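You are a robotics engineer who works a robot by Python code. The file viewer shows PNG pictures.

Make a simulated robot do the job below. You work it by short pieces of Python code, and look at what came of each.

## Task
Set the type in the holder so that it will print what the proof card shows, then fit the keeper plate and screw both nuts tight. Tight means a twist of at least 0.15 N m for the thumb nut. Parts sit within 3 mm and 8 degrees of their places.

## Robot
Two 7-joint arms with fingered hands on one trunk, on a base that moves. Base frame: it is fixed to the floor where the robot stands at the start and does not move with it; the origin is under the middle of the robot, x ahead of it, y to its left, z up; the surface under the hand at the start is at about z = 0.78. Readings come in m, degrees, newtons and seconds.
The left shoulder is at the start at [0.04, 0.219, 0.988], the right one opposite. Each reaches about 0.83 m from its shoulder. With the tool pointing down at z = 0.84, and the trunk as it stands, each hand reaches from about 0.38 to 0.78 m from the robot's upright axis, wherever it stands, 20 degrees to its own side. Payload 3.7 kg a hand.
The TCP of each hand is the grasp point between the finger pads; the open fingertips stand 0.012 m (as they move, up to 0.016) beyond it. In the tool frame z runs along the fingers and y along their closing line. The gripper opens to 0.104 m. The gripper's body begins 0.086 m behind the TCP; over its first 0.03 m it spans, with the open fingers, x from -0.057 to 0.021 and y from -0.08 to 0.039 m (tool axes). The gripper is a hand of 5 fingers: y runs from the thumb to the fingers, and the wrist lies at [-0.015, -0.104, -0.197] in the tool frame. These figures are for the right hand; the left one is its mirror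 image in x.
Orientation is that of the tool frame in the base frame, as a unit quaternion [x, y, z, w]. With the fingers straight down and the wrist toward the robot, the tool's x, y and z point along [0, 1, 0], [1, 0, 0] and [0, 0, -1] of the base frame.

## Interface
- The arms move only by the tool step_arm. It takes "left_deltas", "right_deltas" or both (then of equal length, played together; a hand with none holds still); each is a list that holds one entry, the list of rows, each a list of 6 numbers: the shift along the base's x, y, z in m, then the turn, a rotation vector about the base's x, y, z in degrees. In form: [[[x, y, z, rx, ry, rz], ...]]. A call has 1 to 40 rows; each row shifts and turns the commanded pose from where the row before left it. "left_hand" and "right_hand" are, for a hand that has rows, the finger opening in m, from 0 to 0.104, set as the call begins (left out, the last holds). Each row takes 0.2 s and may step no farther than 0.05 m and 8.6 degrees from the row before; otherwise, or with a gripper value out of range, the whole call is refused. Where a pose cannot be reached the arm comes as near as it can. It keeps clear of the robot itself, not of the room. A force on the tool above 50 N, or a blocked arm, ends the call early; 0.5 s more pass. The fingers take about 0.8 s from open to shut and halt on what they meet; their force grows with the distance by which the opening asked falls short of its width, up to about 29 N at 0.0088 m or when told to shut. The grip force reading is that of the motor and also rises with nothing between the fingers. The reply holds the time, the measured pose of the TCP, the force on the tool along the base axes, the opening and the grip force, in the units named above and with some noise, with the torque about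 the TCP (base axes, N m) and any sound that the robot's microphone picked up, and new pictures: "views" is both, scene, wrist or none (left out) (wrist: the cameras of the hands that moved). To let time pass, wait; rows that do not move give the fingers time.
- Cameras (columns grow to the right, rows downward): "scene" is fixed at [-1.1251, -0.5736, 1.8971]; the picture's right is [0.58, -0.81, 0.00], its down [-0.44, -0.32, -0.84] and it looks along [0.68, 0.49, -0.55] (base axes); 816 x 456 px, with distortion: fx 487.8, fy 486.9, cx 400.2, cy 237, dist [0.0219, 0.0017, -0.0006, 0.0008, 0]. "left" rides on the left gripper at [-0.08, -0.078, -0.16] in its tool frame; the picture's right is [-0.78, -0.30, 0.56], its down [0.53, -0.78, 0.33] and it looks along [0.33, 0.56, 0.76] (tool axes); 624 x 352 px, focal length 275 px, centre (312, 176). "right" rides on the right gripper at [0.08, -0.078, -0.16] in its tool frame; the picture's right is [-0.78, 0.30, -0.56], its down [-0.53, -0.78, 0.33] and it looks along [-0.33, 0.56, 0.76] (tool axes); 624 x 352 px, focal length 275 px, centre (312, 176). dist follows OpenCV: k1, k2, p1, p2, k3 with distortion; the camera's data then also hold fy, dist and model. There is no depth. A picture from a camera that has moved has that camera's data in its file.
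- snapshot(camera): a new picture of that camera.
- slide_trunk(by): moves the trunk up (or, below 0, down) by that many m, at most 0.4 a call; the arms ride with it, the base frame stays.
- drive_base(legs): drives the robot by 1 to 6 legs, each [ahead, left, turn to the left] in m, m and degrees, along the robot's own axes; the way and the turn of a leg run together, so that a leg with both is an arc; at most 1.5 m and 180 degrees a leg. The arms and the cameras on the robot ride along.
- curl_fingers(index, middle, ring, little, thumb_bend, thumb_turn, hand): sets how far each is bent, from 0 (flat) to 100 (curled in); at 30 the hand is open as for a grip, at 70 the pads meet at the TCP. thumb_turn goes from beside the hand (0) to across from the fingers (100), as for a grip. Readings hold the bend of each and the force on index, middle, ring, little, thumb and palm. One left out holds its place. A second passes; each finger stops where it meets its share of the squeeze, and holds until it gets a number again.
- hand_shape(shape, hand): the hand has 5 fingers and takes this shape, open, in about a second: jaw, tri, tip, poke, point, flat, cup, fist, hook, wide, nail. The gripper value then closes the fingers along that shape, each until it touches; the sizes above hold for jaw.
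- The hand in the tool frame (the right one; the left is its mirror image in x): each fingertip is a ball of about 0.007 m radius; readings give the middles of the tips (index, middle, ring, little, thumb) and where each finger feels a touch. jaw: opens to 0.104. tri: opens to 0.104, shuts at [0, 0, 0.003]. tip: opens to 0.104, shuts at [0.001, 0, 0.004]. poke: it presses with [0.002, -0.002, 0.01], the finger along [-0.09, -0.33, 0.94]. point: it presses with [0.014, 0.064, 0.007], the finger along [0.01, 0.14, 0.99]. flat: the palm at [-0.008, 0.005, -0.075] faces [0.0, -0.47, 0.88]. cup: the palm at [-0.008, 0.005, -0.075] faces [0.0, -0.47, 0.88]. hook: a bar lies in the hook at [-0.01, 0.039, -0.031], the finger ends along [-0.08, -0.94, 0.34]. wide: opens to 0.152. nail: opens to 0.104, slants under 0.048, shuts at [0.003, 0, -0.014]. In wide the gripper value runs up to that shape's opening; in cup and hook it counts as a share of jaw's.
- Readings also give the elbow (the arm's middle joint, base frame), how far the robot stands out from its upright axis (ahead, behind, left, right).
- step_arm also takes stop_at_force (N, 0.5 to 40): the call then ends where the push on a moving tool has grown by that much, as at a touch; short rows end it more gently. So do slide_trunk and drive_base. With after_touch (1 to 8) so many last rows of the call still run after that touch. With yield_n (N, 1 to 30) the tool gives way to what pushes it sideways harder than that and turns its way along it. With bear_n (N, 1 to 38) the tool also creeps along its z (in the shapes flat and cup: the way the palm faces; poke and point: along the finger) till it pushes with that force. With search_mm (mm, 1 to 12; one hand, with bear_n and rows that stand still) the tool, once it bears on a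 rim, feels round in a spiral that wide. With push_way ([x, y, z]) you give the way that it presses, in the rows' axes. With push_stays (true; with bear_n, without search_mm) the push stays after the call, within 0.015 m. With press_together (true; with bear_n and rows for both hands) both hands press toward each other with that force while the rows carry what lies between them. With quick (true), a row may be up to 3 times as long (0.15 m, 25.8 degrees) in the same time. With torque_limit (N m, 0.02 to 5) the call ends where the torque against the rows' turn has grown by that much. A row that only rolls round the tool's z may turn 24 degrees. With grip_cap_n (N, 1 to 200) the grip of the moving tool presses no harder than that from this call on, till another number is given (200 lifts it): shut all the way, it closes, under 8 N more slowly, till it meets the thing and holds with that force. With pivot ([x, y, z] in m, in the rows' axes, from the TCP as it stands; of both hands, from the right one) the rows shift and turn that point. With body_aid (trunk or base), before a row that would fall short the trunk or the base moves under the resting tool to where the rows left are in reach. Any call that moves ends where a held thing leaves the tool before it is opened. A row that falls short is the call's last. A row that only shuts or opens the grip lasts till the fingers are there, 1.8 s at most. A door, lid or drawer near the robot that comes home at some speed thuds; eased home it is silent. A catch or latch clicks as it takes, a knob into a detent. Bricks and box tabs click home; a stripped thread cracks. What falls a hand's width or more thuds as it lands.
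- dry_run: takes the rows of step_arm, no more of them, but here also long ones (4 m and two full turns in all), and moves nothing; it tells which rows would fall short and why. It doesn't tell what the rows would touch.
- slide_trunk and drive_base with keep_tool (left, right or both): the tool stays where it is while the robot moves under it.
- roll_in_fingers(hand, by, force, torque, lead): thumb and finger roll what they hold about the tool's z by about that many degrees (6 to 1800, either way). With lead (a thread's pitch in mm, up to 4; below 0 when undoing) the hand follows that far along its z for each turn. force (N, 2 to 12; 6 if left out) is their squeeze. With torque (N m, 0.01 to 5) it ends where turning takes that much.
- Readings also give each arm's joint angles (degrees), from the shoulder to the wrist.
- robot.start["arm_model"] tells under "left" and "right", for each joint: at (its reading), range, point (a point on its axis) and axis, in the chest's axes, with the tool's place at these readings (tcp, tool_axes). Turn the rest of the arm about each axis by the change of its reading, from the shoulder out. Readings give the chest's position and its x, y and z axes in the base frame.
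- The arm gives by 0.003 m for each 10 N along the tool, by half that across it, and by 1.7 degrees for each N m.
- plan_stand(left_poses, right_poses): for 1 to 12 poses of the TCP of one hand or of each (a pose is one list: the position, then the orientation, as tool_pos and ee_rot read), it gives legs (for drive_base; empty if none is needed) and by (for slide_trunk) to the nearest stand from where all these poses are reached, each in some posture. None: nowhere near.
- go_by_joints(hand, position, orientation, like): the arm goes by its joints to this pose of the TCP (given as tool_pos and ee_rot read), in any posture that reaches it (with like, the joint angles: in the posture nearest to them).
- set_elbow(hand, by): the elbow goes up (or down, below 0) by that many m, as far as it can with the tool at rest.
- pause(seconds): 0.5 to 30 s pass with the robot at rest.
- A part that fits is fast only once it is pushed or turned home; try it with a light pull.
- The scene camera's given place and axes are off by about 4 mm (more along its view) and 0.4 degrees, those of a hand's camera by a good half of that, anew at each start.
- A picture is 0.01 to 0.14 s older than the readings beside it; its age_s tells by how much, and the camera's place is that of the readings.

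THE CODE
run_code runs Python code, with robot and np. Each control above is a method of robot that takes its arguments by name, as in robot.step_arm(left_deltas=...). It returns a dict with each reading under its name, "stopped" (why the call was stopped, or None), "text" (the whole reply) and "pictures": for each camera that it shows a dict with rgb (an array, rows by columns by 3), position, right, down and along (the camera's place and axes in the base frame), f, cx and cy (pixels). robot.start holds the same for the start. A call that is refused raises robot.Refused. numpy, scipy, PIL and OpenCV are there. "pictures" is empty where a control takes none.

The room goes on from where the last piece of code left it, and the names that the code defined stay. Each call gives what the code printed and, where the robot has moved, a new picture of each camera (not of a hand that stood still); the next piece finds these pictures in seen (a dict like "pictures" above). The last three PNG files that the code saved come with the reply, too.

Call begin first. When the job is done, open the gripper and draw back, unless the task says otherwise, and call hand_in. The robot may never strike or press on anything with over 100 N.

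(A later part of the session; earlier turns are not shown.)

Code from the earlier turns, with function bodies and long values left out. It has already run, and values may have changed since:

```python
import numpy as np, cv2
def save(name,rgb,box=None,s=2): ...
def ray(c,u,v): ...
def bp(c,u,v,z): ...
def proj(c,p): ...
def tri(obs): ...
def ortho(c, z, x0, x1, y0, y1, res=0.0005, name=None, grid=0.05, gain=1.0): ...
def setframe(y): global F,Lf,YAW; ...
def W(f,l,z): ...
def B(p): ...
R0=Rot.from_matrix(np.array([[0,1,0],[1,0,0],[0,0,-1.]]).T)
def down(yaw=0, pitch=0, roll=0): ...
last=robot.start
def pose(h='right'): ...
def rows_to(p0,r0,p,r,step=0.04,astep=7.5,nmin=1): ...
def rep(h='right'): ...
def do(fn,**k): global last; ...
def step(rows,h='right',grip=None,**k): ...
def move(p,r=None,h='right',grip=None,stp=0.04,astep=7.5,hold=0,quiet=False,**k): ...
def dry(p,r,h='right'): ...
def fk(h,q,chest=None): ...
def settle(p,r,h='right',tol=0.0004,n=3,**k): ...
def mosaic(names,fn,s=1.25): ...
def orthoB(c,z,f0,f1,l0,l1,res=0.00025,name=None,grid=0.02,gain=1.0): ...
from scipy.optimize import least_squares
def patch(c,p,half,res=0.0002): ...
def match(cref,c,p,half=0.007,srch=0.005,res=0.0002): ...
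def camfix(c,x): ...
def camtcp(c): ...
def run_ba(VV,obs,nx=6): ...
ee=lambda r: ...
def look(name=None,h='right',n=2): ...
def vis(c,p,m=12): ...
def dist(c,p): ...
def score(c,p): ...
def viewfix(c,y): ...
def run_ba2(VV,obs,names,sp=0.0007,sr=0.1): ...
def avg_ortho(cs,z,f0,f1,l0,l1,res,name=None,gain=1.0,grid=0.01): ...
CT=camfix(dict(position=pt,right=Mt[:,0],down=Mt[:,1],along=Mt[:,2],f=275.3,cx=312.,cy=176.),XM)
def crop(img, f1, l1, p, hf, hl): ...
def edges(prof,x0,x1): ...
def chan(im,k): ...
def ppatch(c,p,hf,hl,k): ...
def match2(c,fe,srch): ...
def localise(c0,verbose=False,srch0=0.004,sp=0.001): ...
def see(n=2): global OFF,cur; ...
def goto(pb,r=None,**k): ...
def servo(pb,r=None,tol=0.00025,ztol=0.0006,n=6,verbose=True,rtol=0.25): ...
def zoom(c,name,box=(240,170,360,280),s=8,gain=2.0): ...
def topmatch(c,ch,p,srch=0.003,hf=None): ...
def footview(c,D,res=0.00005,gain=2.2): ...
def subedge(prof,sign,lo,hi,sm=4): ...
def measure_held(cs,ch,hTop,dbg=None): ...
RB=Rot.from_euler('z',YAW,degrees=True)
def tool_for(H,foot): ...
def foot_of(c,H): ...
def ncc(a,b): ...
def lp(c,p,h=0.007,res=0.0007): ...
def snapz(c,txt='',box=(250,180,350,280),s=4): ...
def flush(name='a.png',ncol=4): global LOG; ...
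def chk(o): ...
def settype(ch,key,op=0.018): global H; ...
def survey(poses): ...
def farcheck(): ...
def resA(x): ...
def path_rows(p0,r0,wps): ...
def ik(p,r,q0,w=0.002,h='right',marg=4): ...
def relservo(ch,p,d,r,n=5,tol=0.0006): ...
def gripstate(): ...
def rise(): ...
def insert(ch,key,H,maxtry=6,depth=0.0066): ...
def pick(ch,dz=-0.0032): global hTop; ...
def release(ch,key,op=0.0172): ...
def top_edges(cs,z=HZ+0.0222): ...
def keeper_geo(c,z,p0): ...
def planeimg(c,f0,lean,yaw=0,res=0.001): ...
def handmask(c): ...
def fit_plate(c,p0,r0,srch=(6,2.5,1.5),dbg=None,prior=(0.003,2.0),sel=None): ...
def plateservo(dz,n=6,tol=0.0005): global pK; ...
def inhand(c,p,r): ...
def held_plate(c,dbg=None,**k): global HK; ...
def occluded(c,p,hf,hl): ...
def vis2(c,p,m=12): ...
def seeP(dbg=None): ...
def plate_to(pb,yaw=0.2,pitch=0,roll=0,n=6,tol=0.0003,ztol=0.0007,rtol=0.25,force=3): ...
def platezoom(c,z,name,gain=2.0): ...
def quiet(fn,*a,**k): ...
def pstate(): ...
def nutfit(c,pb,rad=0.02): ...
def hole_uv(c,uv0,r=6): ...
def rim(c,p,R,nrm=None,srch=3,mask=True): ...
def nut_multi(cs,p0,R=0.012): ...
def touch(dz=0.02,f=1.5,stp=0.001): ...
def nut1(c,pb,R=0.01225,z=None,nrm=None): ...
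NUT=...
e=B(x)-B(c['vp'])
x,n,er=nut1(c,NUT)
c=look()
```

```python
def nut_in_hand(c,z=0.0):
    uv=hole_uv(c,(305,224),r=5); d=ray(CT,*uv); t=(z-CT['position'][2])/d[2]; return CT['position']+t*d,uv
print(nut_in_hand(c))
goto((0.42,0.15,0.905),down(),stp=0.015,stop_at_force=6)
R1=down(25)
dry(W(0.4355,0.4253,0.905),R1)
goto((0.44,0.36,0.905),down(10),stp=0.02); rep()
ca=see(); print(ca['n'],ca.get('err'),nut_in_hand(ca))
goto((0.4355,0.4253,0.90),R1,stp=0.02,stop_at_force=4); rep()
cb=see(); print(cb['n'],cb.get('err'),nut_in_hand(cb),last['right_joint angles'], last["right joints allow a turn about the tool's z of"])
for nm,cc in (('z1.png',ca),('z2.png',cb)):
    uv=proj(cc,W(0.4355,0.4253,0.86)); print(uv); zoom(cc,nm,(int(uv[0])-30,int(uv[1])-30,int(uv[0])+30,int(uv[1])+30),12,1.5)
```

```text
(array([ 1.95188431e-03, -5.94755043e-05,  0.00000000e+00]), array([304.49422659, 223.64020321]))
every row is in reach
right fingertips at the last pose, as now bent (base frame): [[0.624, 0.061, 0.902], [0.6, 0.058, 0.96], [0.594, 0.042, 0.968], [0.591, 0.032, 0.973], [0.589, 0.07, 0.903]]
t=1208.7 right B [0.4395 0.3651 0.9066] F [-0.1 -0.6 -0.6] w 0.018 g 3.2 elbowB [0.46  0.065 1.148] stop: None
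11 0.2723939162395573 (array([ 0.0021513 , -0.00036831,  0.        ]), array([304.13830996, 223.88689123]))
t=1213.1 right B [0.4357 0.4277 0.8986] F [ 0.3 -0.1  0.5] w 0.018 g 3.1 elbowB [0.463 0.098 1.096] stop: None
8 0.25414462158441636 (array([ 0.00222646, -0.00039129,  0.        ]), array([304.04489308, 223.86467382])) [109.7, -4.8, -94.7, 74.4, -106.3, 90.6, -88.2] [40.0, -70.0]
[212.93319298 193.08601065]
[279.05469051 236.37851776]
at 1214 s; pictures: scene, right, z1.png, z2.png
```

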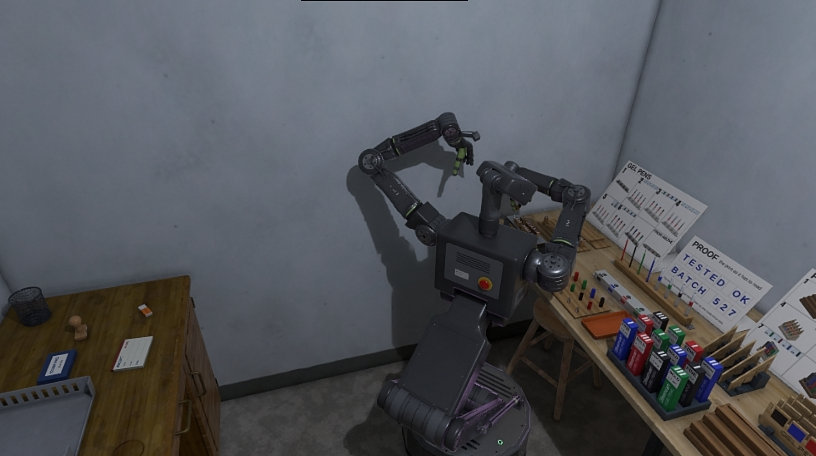

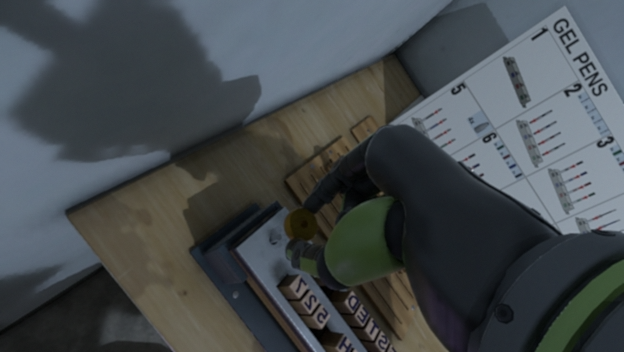

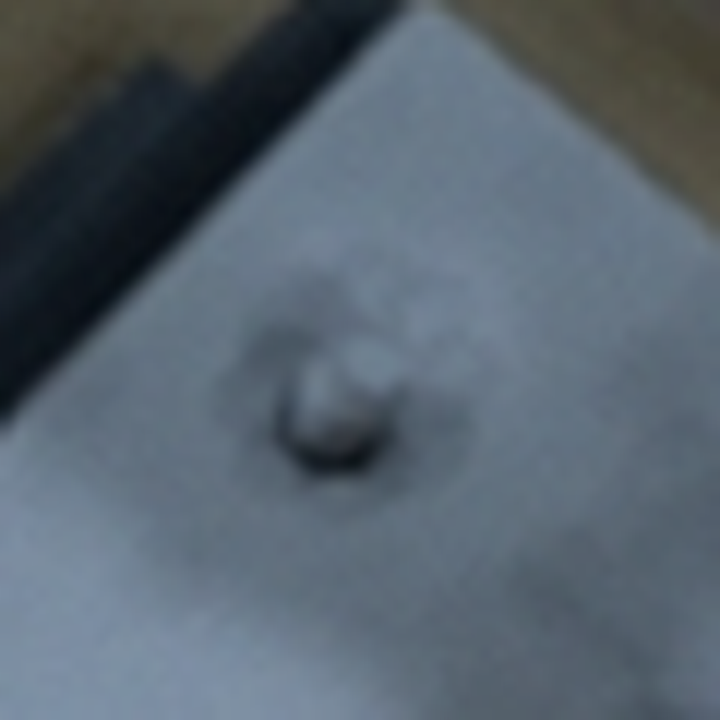

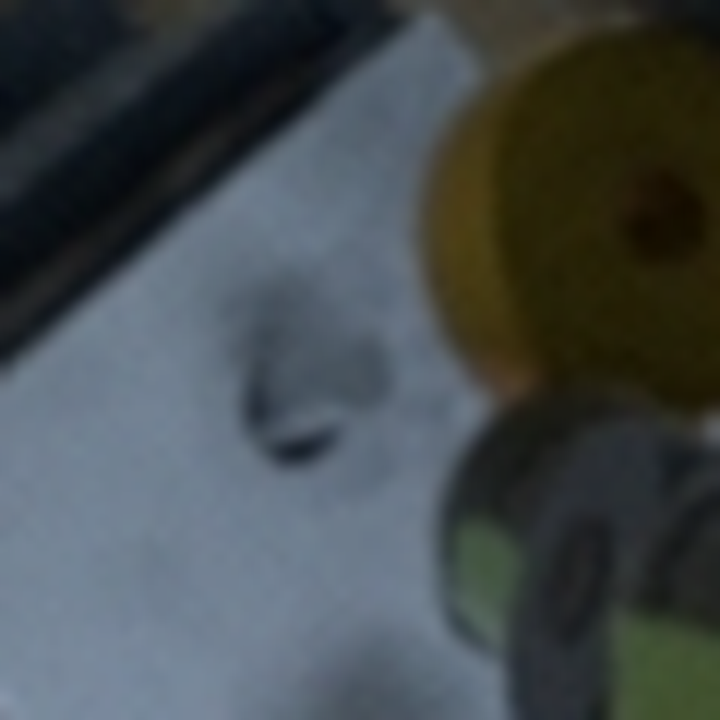

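```python
SL=np.array([0.4355,0.4256,0.86]); SR=np.array([0.4355,0.2313,0.86])
def nstate(S):
    c=see(); h,uv=nut_in_hand(c,0.0005); pn=B(c['vp']+c['vr'].apply(h)); e=(pn-S)
    tilt=B(c['vr'].apply([0,0,1]))
    print(' nut',np.round(e[:2]*1000,1),'top z %.4f'%pn[2],'inhand',np.round(h[:2]*1000,1),'F',np.round(B(last['right_mean force']),1),'n',c['n'],'tilt',np.round(np.degrees(tilt[:2]),1),'ff',last['right_finger forces'][0],last['right_finger forces'][4]); return c,e,pn
def nut_to(S,z,r,n=6,tol=0.0003):
    for i in range(n):
        c,e,pn=nstate(S); rv=(r*c['vr'].inv()).as_rotvec(degrees=True)
        if np.abs(e[:2]).max()<tol and abs(pn[2]-z)<0.0008: break
        if np.linalg.norm(rv)<0.4: rv=rv*0
        if i<n-1: step([np.r_[W(-e[0],-e[1],np.clip(z-pn[2],-0.012,0.012)),rv]],stop_at_force=2)
    return c
c=nut_to(SL,0.876,R1,n=8)
zoom(c,'z1.png',(256,180,356,270),9,1.8)
```

```text
nut [1.5 1.8] top z 0.8983 inhand [ 2.  -0.1] F [ 0.3 -0.3 -0.8] n 8 tilt [ 0.  -0.2] ff 3.2 3.2
 nut [-2.5 -0.3] top z 0.8859 inhand [ 2.1 -0.9] F [-0.1  0.3 -0.2] n 7 tilt [ 0.  -0.1] ff 3.3 3.4
 nut [1.1 0.2] top z 0.8757 inhand [1.7 0.1] F [ 0.2 -0.1 -0.2] n 7 tilt [ 0.  -0.3] ff 3.3 3.4
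 nut [-0.8 -0.3] top z 0.8759 inhand [1.7 0.1] F [-0.1  0.1 -0.2] n 8 tilt [ 0.  -0.2] ff 3.3 3.3
 nut [-0.2 -0.4] top z 0.8748 inhand [1.7 0.1] F [-0.1  0.2 -0.3] n 8 tilt [ 0.  -0.2] ff 3.3 3.3
 nut [ 0.4 -0.6] top z 0.8756 inhand [1.7 0.1] F [ 0.3 -0.4 -0.1] n 8 tilt [ 0.1 -0.2] ff 3.4 3.3
 nut [0.2 0.6] top z 0.8765 inhand [1.8 0.1] F [ 0.1  0.1 -0.1] n 8 tilt [ 0.  -0.2] ff 3.3 3.3
 nut [-0.3 -0.2] top z 0.8763 inhand [1.8 0.1] F [-0.1  0.1 -0.4] n 7 tilt [ 0.1 -0.3] ff 3.3 3.3
at 1222 s; pictures: scene, right, z1.png
```

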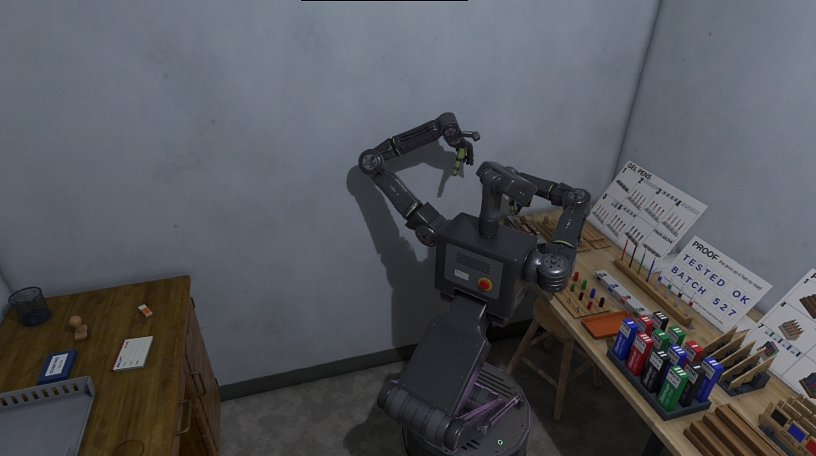

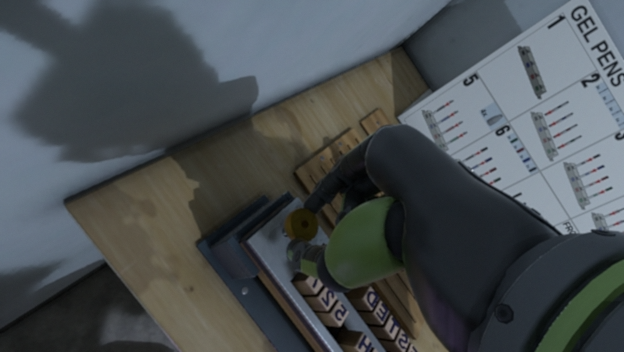

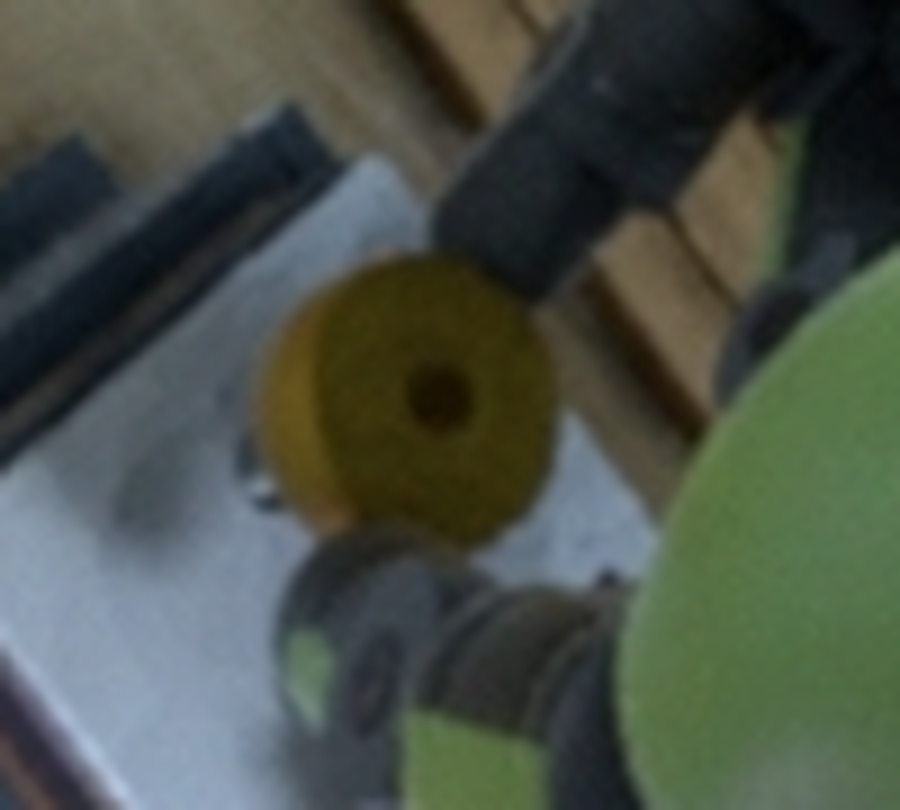

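```python
for i in range(10):
    c,e,pn=nstate(SL); Fm=B(last['right_mean force'])
    if Fm[2]>0.7: break
    cor=np.clip(-0.6*e[:2],-0.0005,0.0005)
    step([W(cor[0],cor[1],-0.001).tolist()+[0,0,0]],stop_at_force=1.5)
    if last['stopped']: print('stop'); c,e,pn=nstate(SL); break
print(last.get('heard'))
zoom(c,'z1.png',(256,180,356,270),9,1.8)
```

```text
nut [-0.3 -0.2] top z 0.8763 inhand [1.7 0.1] F [-0.2 -0.  -0.3] n 7 tilt [ 0.1 -0.3] ff 3.3 3.4
 nut [ 1.1 -0.8] top z 0.8751 inhand [1.7 0.1] F [ 0.  -0.5 -0.9] n 8 tilt [ 0.1 -0.2] ff 3.3 3.3
 nut [-0.2 -0.3] top z 0.8740 inhand [1.8 0.1] F [-0.2 -0.2 -0.4] n 6 tilt [-0.  -0.2] ff 3.3 3.3
 nut [-0.2 -0.2] top z 0.8742 inhand [1.8 0.1] F [-0.   0.1 -0.8] n 7 tilt [-0.  -0.2] ff 3.2 3.3
 nut [0.3 0.7] top z 0.8719 inhand [1.7 0.1] F [ 0.1 -0.1 -0.2] n 6 tilt [ 0.  -0.2] ff 3.3 3.3
 nut [0.5 0.5] top z 0.8709 inhand [1.7 0.1] F [-0.6 -0.1  0.1] n 6 tilt [ 0.  -0.2] ff 3.2 3.3
 nut [-0.1  0.7] top z 0.8696 inhand [1.8 0.1] F [-0.2  0.3 -0.5] n 6 tilt [ 0.  -0.2] ff 3.2 3.2
 nut [ 0.1 -0.9] top z 0.8693 inhand [1.7 0.2] F [ 0.1  0.  -0.3] n 6 tilt [-0.1 -0.2] ff 3.3 3.0
 nut [-0.4  0.2] top z 0.8679 inhand [1.8 0.1] F [-0.2  0.  -0.3] n 5 tilt [ 0.  -0.2] ff 3.3 3.3
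 nut [-0.6  0.5] top z 0.8670 inhand [1.8 0.2] F [ 0.2 -0.  -0.4] n 5 tilt [-0.  -0.3] ff 3.3 3.3
thud
at 1233 s; pictures: scene, right, z1.png
```

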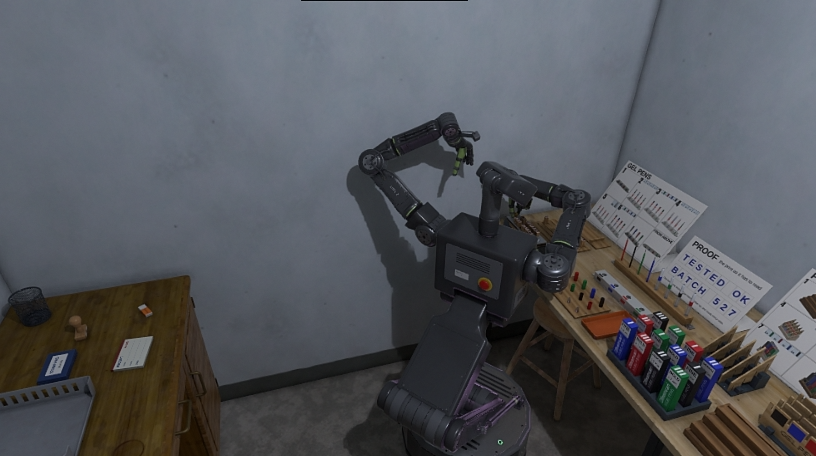

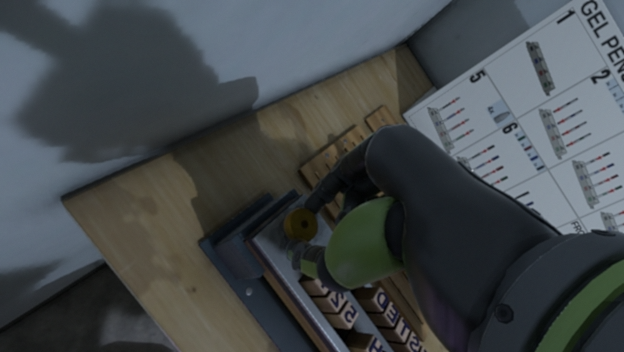

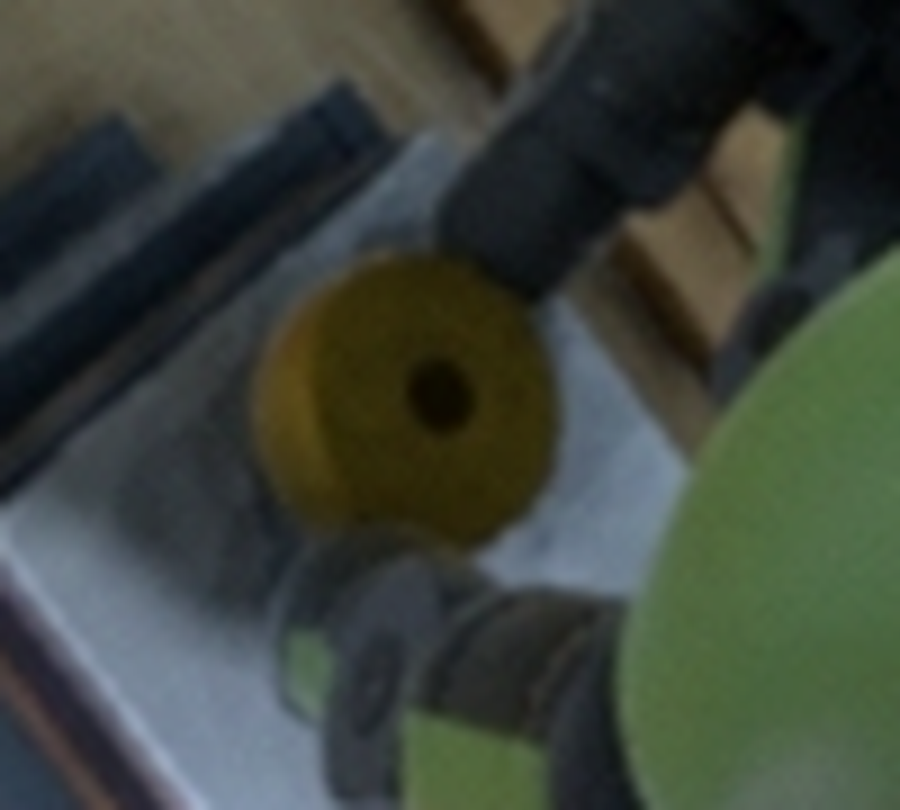

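```python
print(last['text'][:1500]); last.pop('heard',None)
for i in range(6):
    c,e,pn=nstate(SL); Fm=B(last['right_mean force'])
    if Fm[2]>0.7: break
    cor=np.clip(-0.5*e[:2],-0.0004,0.0004)
    step([W(cor[0],cor[1],-0.0008).tolist()+[0,0,0]],stop_at_force=1.5)
    if last['stopped']: print('stop'); c,e,pn=nstate(SL); break
print(last.get('heard'),last['right_touch'])
zoom(c,'z1.png',(256,180,356,270),9,1.8)
```

```text
t: 1232.8
left_tool_pos: [0.3868, 0.2181, 1.1179]
left_ee_rot: [0.707, 0.708, -0.002, -0.001]
left_contact_force: [-1.0, 0.0, 0.3]
left_torque: [0.01, 0.0, -0.01]
left_gripper_width: 0.1036
left_grasp_force: 0.2
left_shape: jaw
left_bend: [30.0, 30.0, 30.0, 30.0, 30.0, 97.0]
left_finger forces: [0.0, 0.0, 0.0, 0.0, 0.0, 0.0]
left_fingertips: [[-0.0066, 0.0583, 0.0026], [0.0106, 0.0596, 0.0036], [0.028, 0.0603, 0.0], [0.0427, 0.0574, -0.0188], [0.0001, -0.059, 0.0022]]
left_joint angles: [5.1, 124.5, 51.8, 114.0, 122.0, -90.5, 47.9]
left_elbow: [0.1203, 0.4385, 1.1773]
right_tool_pos: [0.6039, 0.065, 0.8679]
right_ee_rot: [0.785, 0.62, -0.001, 0.001]
right_contact_force: [-0.3, 0.5, -0.4]
right_torque: [0.01, -0.02, -0.01]
right_gripper_width: 0.0221
right_grasp_force: 3.0
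right_shape: tip
right_bend: [61.0, 97.0, 99.0, 100.0, 62.0, 100.0]
right_finger forces: [2.7, 0.1, 0.0, 0.0, 3.5, 0.0]
right_fingertips: [[-0.0006, 0.0176, 0.004], [-0.0078, -0.0039, -0.0538], [-0.0254, -0.0064, -0.0621], [-0.0351, -0.0072, -0.0672], [-0.0014, -0.0183, 0.0028]]
right_touch: [[0.001, 0.0136, 0.0038], -, -, -, [0.0007, -0.0114, 0.0034]]
right_joint angles: [106.4, -4.4, -95.8, 76.9, -109.3, 89.8, -85.5]
right_elbow: [0.4332, -0.2124, 1.0753]
right joints allow a turn about the tool's z of: [40.0, -70.0]
trunk travel left (down, up): [-0.225, 0.247]
robot x, y, heading: [0.0876, -0.036, 0.4]
stands out: [0.563, 0.428, 0.551, 0.275]
chest position: [0.0888, -0.0346, 0.987]
chest axes: [[1.0, 0.
 nut [ 0.1 -0.2] top z 0.8657 inhand [ 2.  -0.1] F [-0.8 -0.  -1.3] n 5 tilt [ 0.1 -0.1] ff 2.7 3.3
 nut [ 0.7 -0.6] top z 0.8650 inhand [1.3 0.3] F [ 0.3 -0.4  0.7] n 5 tilt [ 0.1 -0.1] ff 3.4 3.0
 nut [ 0.6 -0.4] top z 0.8651 inhand [1.4 0.7] F [ 1.4 -0.   2. ] n 5 tilt [ 0.1 -0.1] ff 5.7 4.5
None [[0.0008, 0.0132, 0.0034], None, None, None, [0.001, -0.011, 0.003]]
at 1236 s; pictures: scene, z1.png
```

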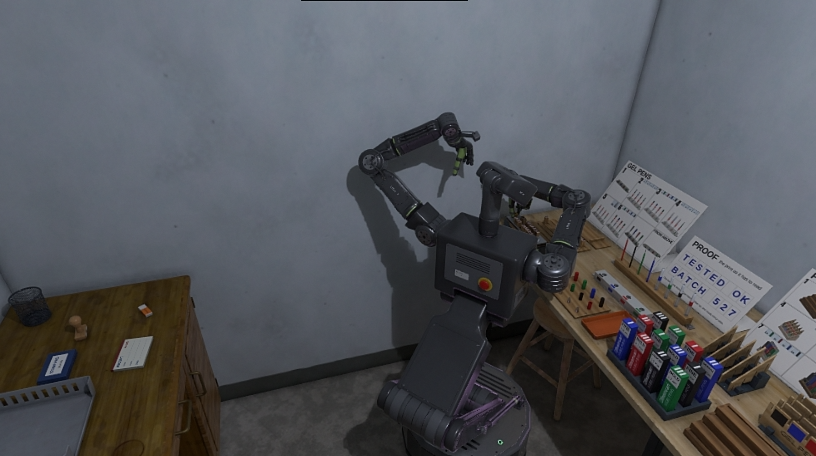

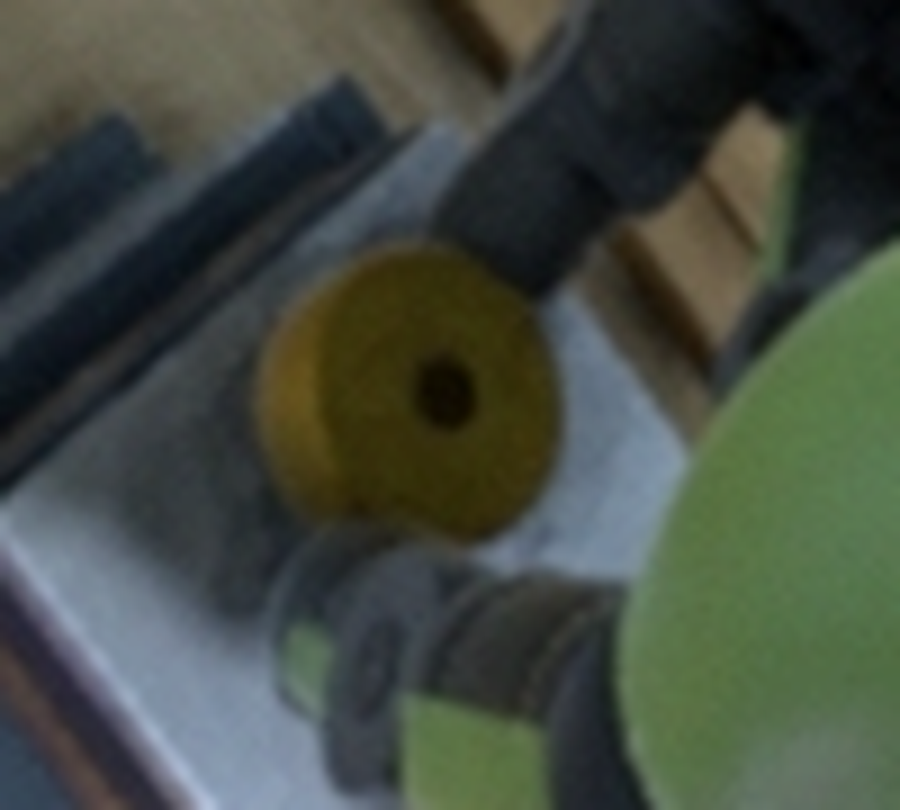

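```python
def roll(**k):
    o=do(robot.roll_in_fingers,hand='right',**k)
    t=o['text'].split('\n'); print([x for x in t if not x.startswith(('left','chest','stands','trunk','robot x','right_bend','right_shape','right_elbow'))])
    return o
o=roll(by=360,force=5,lead=1.0,torque=0.08)
c,e,pn=nstate(SL)
zoom(c,'z1.png',(256,180,356,270),9,1.8)
```

```text
['t: 1256.1', 'right_tool_pos: [0.6053, 0.0668, 0.8655]', 'right_ee_rot: [0.785, 0.62, -0.001, 0.001]', 'right_contact_force: [0.3, 1.2, 0.4]', 'right_torque: [-0.01, 0.0, -0.03]', 'right_gripper_width: 0.0238', 'right_grasp_force: 0.1', 'right_finger forces: [0.0, 0.0, 0.0, 0.0, 0.0, 0.0]', 'right_fingertips: [[0.004, 0.0211, 0.0054], [-0.0073, -0.003, -0.047], [-0.0255, -0.0061, -0.0555], [-0.0371, -0.0073, -0.062], [-0.0053, -0.0206, 0.0029]]', 'right_joint angles: [106.2, -4.6, -96.0, 76.8, -109.5, 89.6, -85.3]', 'fingers rolled: 361.0', 'strokes: 10']
 nut [0.1 0.1] top z 0.8636 inhand [1.1 0.2] F [ 0.1 -0.2  0.4] n 5 tilt [ 0.  -0.2] ff 0.1 0.0
at 1257 s; pictures: scene, right, z1.png
```

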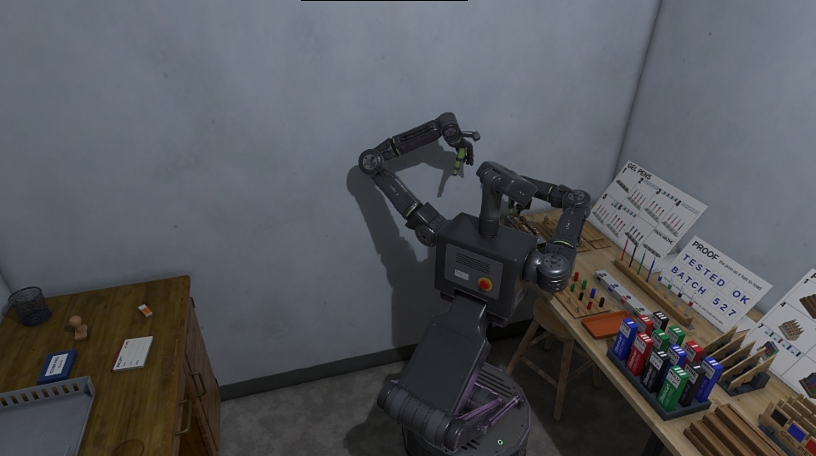

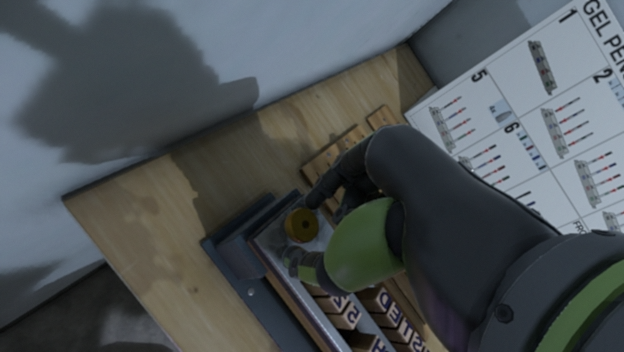

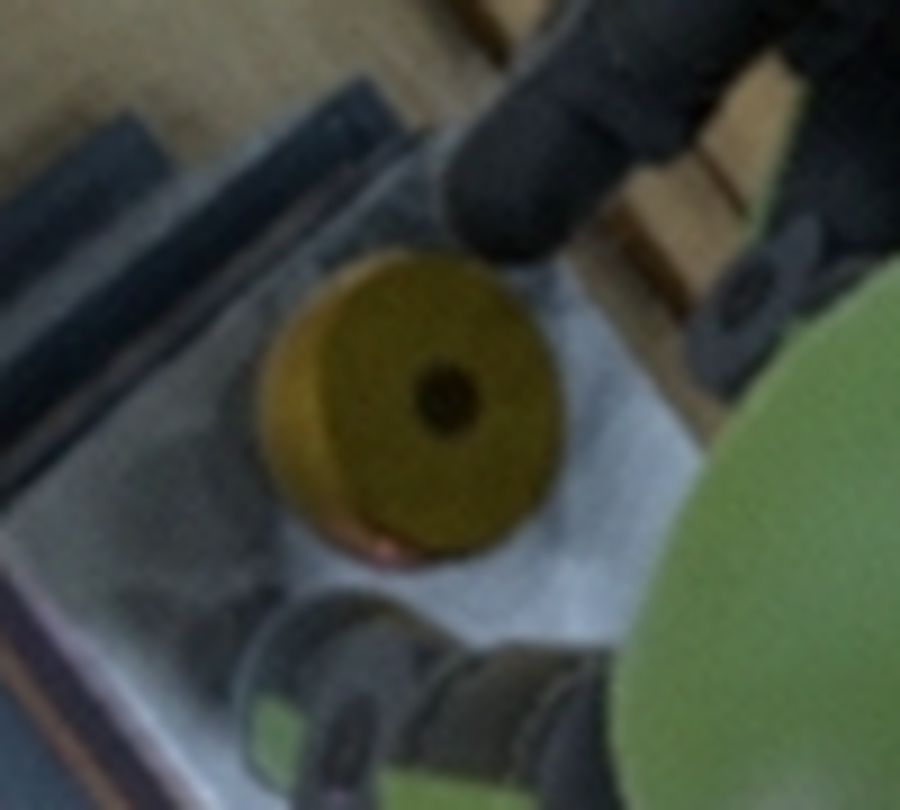

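```python
def nutz(c,S):
    uv=hole_uv(c,proj(c,W(S[0],S[1],S[2]+0.003)),r=5)
    s=least_squares(lambda z:proj(c,W(S[0],S[1],z[0]))-uv,[0.863]); return s.x[0],s.fun
print(nutz(c,SL),B(c['vp']))
e=SL-B(c['vp']); step([W(e[0],e[1],0).tolist()+[0,0,0]]); c=see(); print(nutz(c,SL),B(c['vp']))
o=roll(by=540,force=6,lead=0.6,torque=0.08)
c=see(); print(nutz(c,SL),B(c['vp']))
zoom(c,'z1.png',(256,180,356,270),9,1.8)
```

```text
(np.float64(0.863703215817043), array([0.08805595, 0.24211762])) [0.43589726 0.42462834 0.8640801 ]
(np.float64(0.8639994865354765), array([0.05789718, 0.1583893 ])) [0.43530033 0.42474136 0.86301788]
['t: 1288.0', 'right_tool_pos: [0.6039, 0.0681, 0.8636]', 'right_ee_rot: [0.785, 0.62, -0.001, 0.001]', 'right_contact_force: [0.7, 0.5, -0.1]', 'right_mean force: [-0.47, -0.2, 0.01]', 'right_torque: [0.0, -0.03, -0.02]', 'right_gripper_width: 0.0294', 'right_grasp_force: 0.0', 'right_finger forces: [0.0, 0.0, 0.0, 0.0, 0.0, 0.1]', 'right_fingertips: [[0.0053, 0.0213, 0.0041], [-0.0085, -0.0025, -0.0501], [-0.0247, -0.0063, -0.0589], [-0.0372, -0.0063, -0.0652], [-0.0049, -0.0208, 0.0029]]', 'right_joint angles: [106.0, -4.8, -96.1, 76.7, -109.6, 89.6, -85.1]', 'fingers rolled: 542.0', 'strokes: 14']
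(np.float64(0.8643045340563699), array([0.0959721 , 0.26487155])) [0.4351448  0.42519067 0.86268619]
at 1289 s; pictures: scene, z1.png
```

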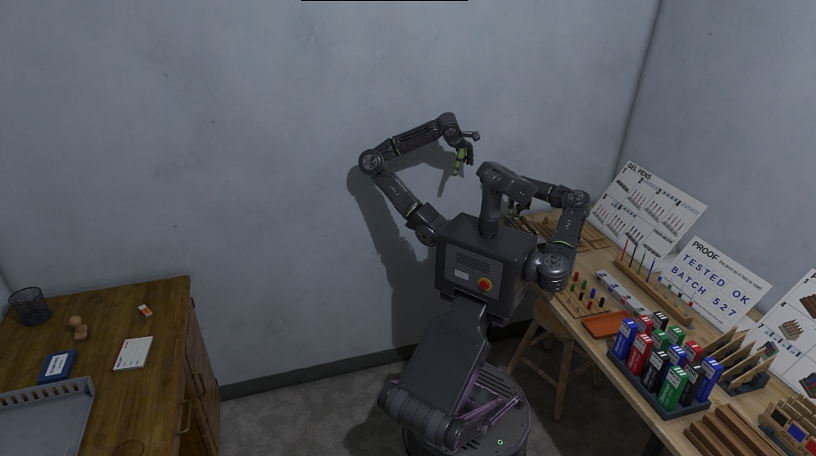

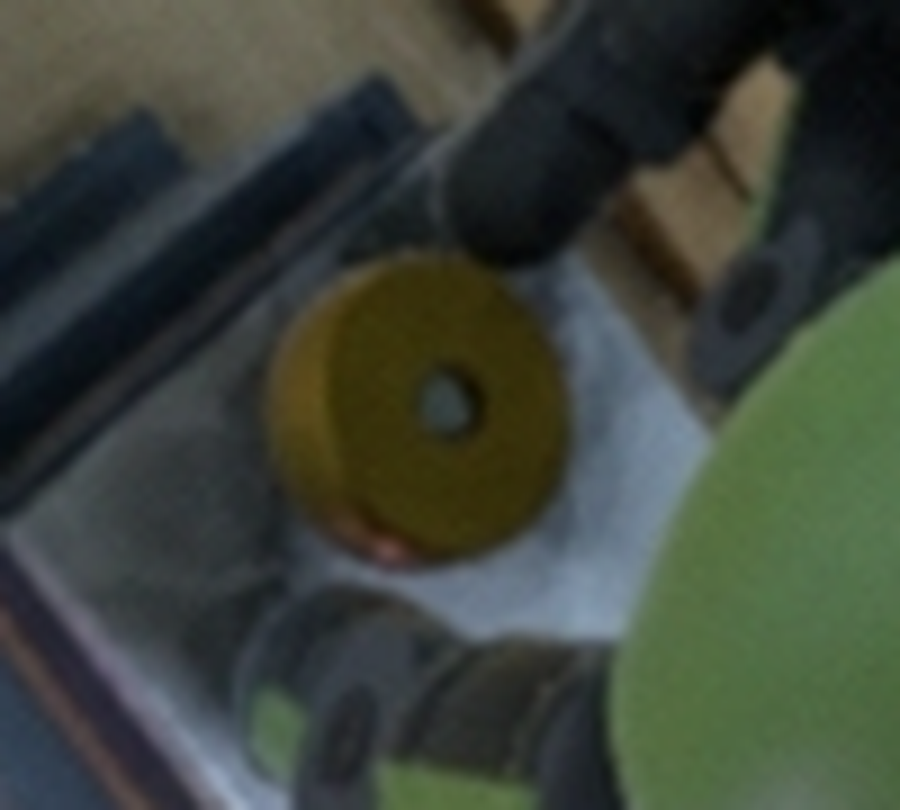

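```python
o=roll(by=540,force=6,lead=0.2,torque=0.08)
c=see(); print(B(c['vp']))
zoom(c,'z1.png',(256,180,356,270),9,1.8)
```

```text
['t: 1326.3', 'right_tool_pos: [0.6064, 0.0684, 0.8629]', 'right_ee_rot: [0.738, 0.675, 0.003, -0.001]', 'right_contact_force: [-1.0, 0.5, 0.8]', 'right_mean force: [0.1, 0.07, 0.1]', 'right_torque: [0.03, 0.0, 0.0]', 'right_gripper_width: 0.0302', 'right_grasp_force: 0.1', 'right_finger forces: [0.0, 0.1, 0.0, 0.1, 0.1, 0.0]', 'right_fingertips: [[0.0012, 0.0237, 0.004], [-0.009, -0.0043, -0.048], [-0.0251, -0.0067, -0.056], [-0.0377, -0.0078, -0.0619], [-0.0009, -0.0226, 0.0027]]', 'right_joint angles: [103.9, -1.6, -94.0, 80.3, -112.8, 85.9, -91.3]', 'fingers rolled: 271.0', 'strokes: 8', 'stopped: the twist at the wrist rose to the torque asked for']
[0.43613977 0.42715802 0.86155539]
at 1327 s; pictures: scene, right, z1.png
```

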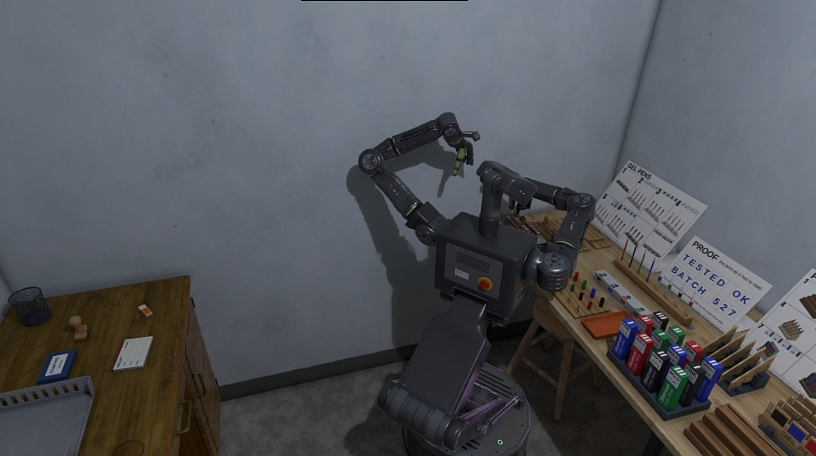

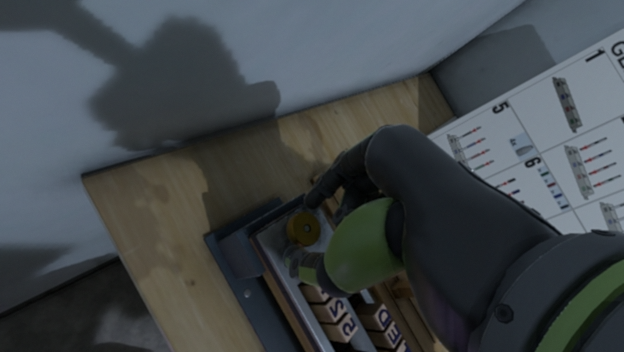

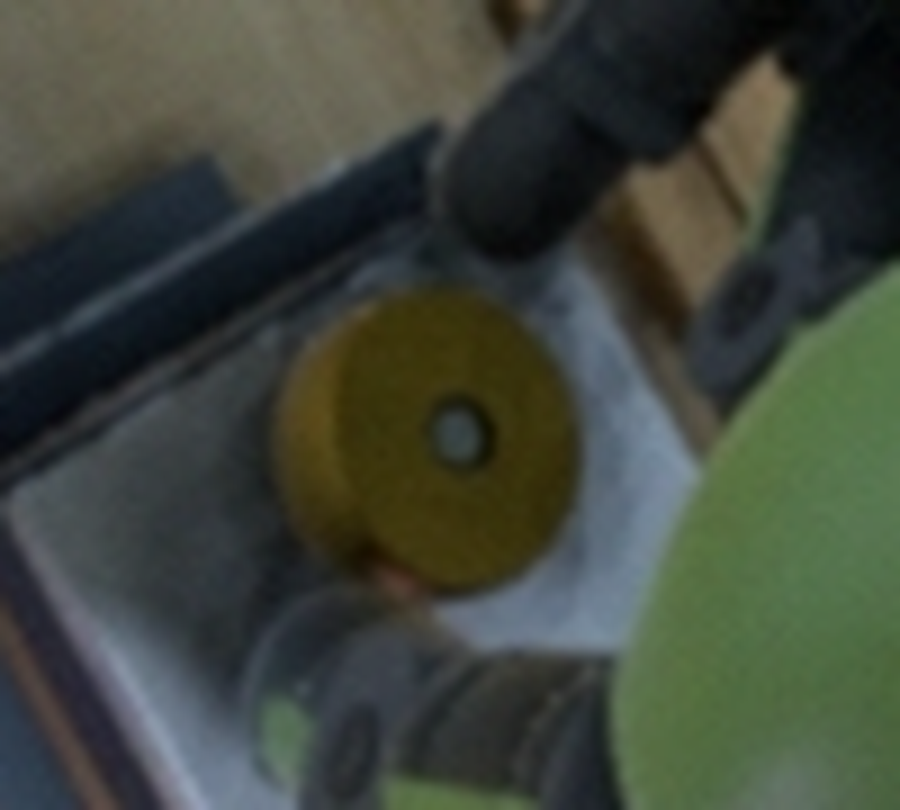

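```python
for i in range(3):
    c=see(); e=np.array([SL[0],SL[1],0.8622])-B(c['vp']); print(np.round(e*1000,1),np.round(B(last['right_mean force']),1))
    if np.abs(e).max()<0.0005: break
    step([W(*e).tolist()+[0,0,0]],stop_at_force=2)
step([[0]*6],grip_cap_n=200)
o=roll(by=120,force=12,torque=0.22)
c=see(); print(B(c['vp'])); print((RB.inv()*c['vr']*R0.inv()).as_euler('ZYX',degrees=True))
zoom(c,'z1.png',(256,180,356,270),9,1.8)
```

```text
[-0.7 -1.5  0.6] [-0.  -0.2  0.1]
[0.1 0.4 0.8] [ 0.2 -0.  -0.1]
[ 0.3 -0.7 -0.2] [0.2 0.4 0.1]
['t: 1343.3', 'right_tool_pos: [0.6045, 0.0673, 0.8645]', 'right_ee_rot: [0.738, 0.675, 0.003, -0.001]', 'right_contact_force: [0.0, 0.8, 0.4]', 'right_mean force: [0.16, 0.36, -0.15]', 'right_torque: [0.01, 0.01, -0.01]', 'right_gripper_width: 0.0291', 'right_grasp_force: 0.0', 'right_finger forces: [0.1, 0.0, 0.0, 0.0, 0.0, 0.0]', 'right_fingertips: [[0.0065, 0.0217, 0.004], [-0.0075, -0.0028, -0.0514], [-0.0248, -0.0066, -0.0588], [-0.036, -0.0073, -0.0655], [-0.006, -0.0199, 0.0031]]', 'right_joint angles: [104.1, -1.3, -94.0, 80.9, -112.7, 86.1, -91.1]', 'fingers rolled: 119.0', 'strokes: 5']
[0.43543373 0.42534578 0.86246882]
[33.03314595 -0.26528037  0.36943877]
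at 1344 s; pictures: scene, right, z1.png
```

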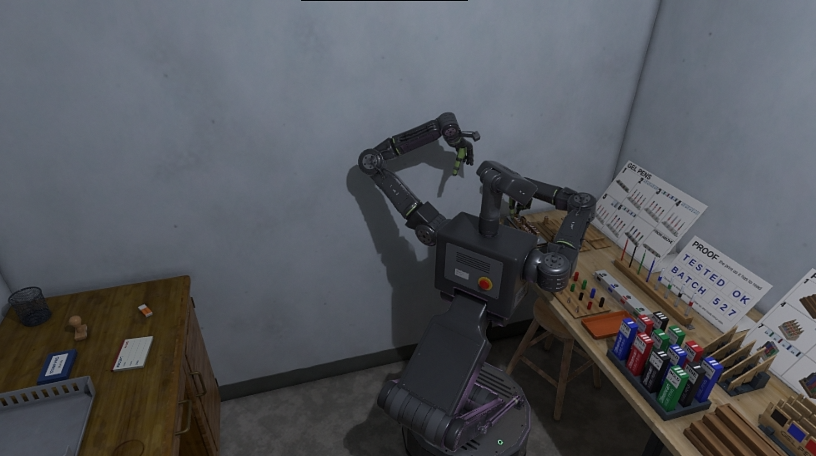

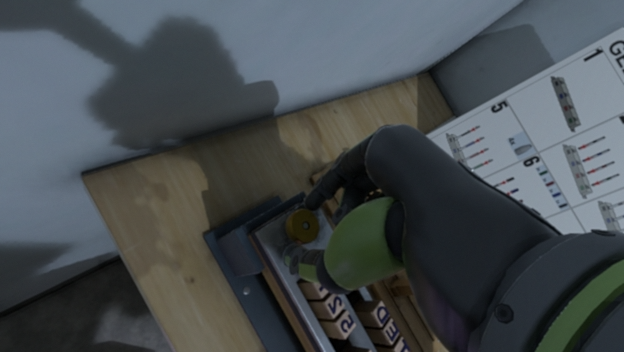

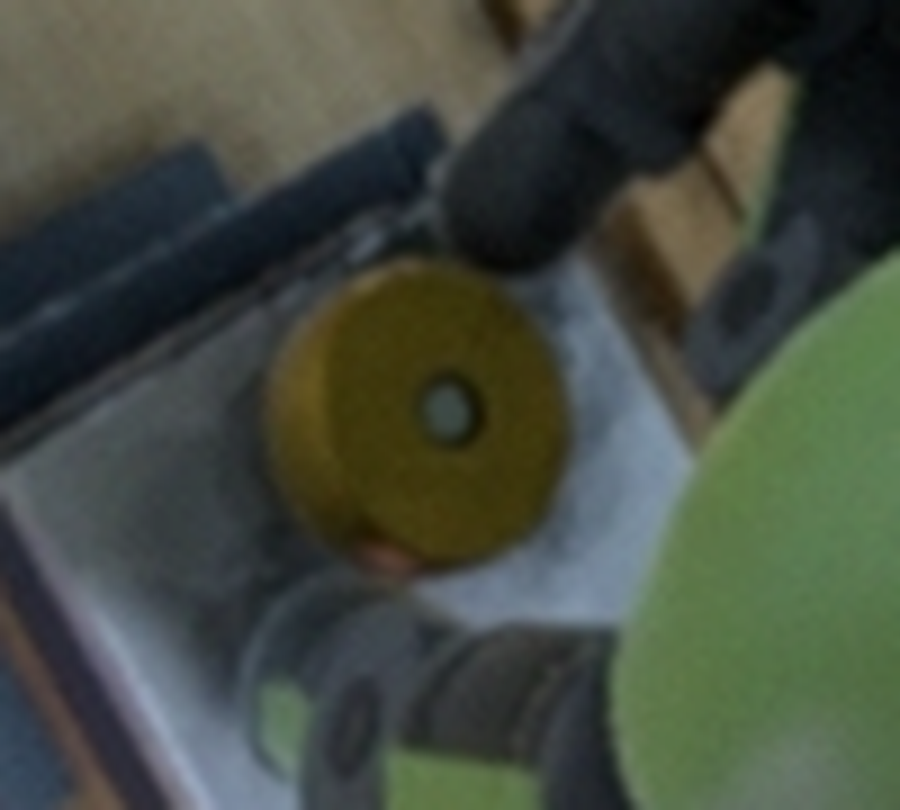

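```python
def meanT(n=5):
    T=[];Fs=[]
    for i in range(n):
        step([[0]*6]); T.append(last['right_torque']); Fs.append(last['right_contact_force'])
    return np.mean(T,0),np.mean(Fs,0)
step([[0]*6]*3,grip=0.032)
T0,F0=meanT(8); print('zero',np.round(T0,3),np.round(F0,2))
touch(0.003,1.0,0.0005)
step([[0]*6]*4,grip=0.0,grip_cap_n=20); rep(); print(last['right_finger forces'],last['right_touch'],last['right_fingertips'])
T,F_=meanT(4); print('gripped',np.round(T,3),np.round(B(F_),1))
c=see(); print(B(c['vp']))
zoom(c,'z1.png',(256,180,356,270),9,1.8)
```

```text
zero [ 0.005 -0.003 -0.017] [-0.02 -0.14  0.38]
touch True [0.4347 0.4256 0.8612] F [ 0.2 -0.1  0.6] [0.0, 0.0, 0.0, 0.0, 0.4, 0.1] [[-0.014   0.0181  0.0037]
 [ 0.0153 -0.0186  0.0034]]
t=1351.5 right B [0.4345 0.4262 0.8609] F [0.3 1.4 0. ] w 0.0169 g 20.3 elbowB [0.483 0.09  1.065] stop: None
[21.0, 0.1, 0.0, 0.0, 21.2, 0.0] [[0.0, 0.0118, 0.0035], None, None, None, [-0.0003, -0.0122, 0.0028]] [[-0.0001, 0.0158, 0.0049], [-0.0081, -0.0028, -0.0577], [-0.025, -0.006, -0.0649], [-0.0363, -0.0062, -0.0692], [-0.0011, -0.0171, 0.0023]]
gripped [0.008 0.005 0.07 ] [-0.4  0.1  0.3]
[0.43585988 0.42550555 0.86083567]
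at 1353 s; pictures: scene, right, z1.png
```

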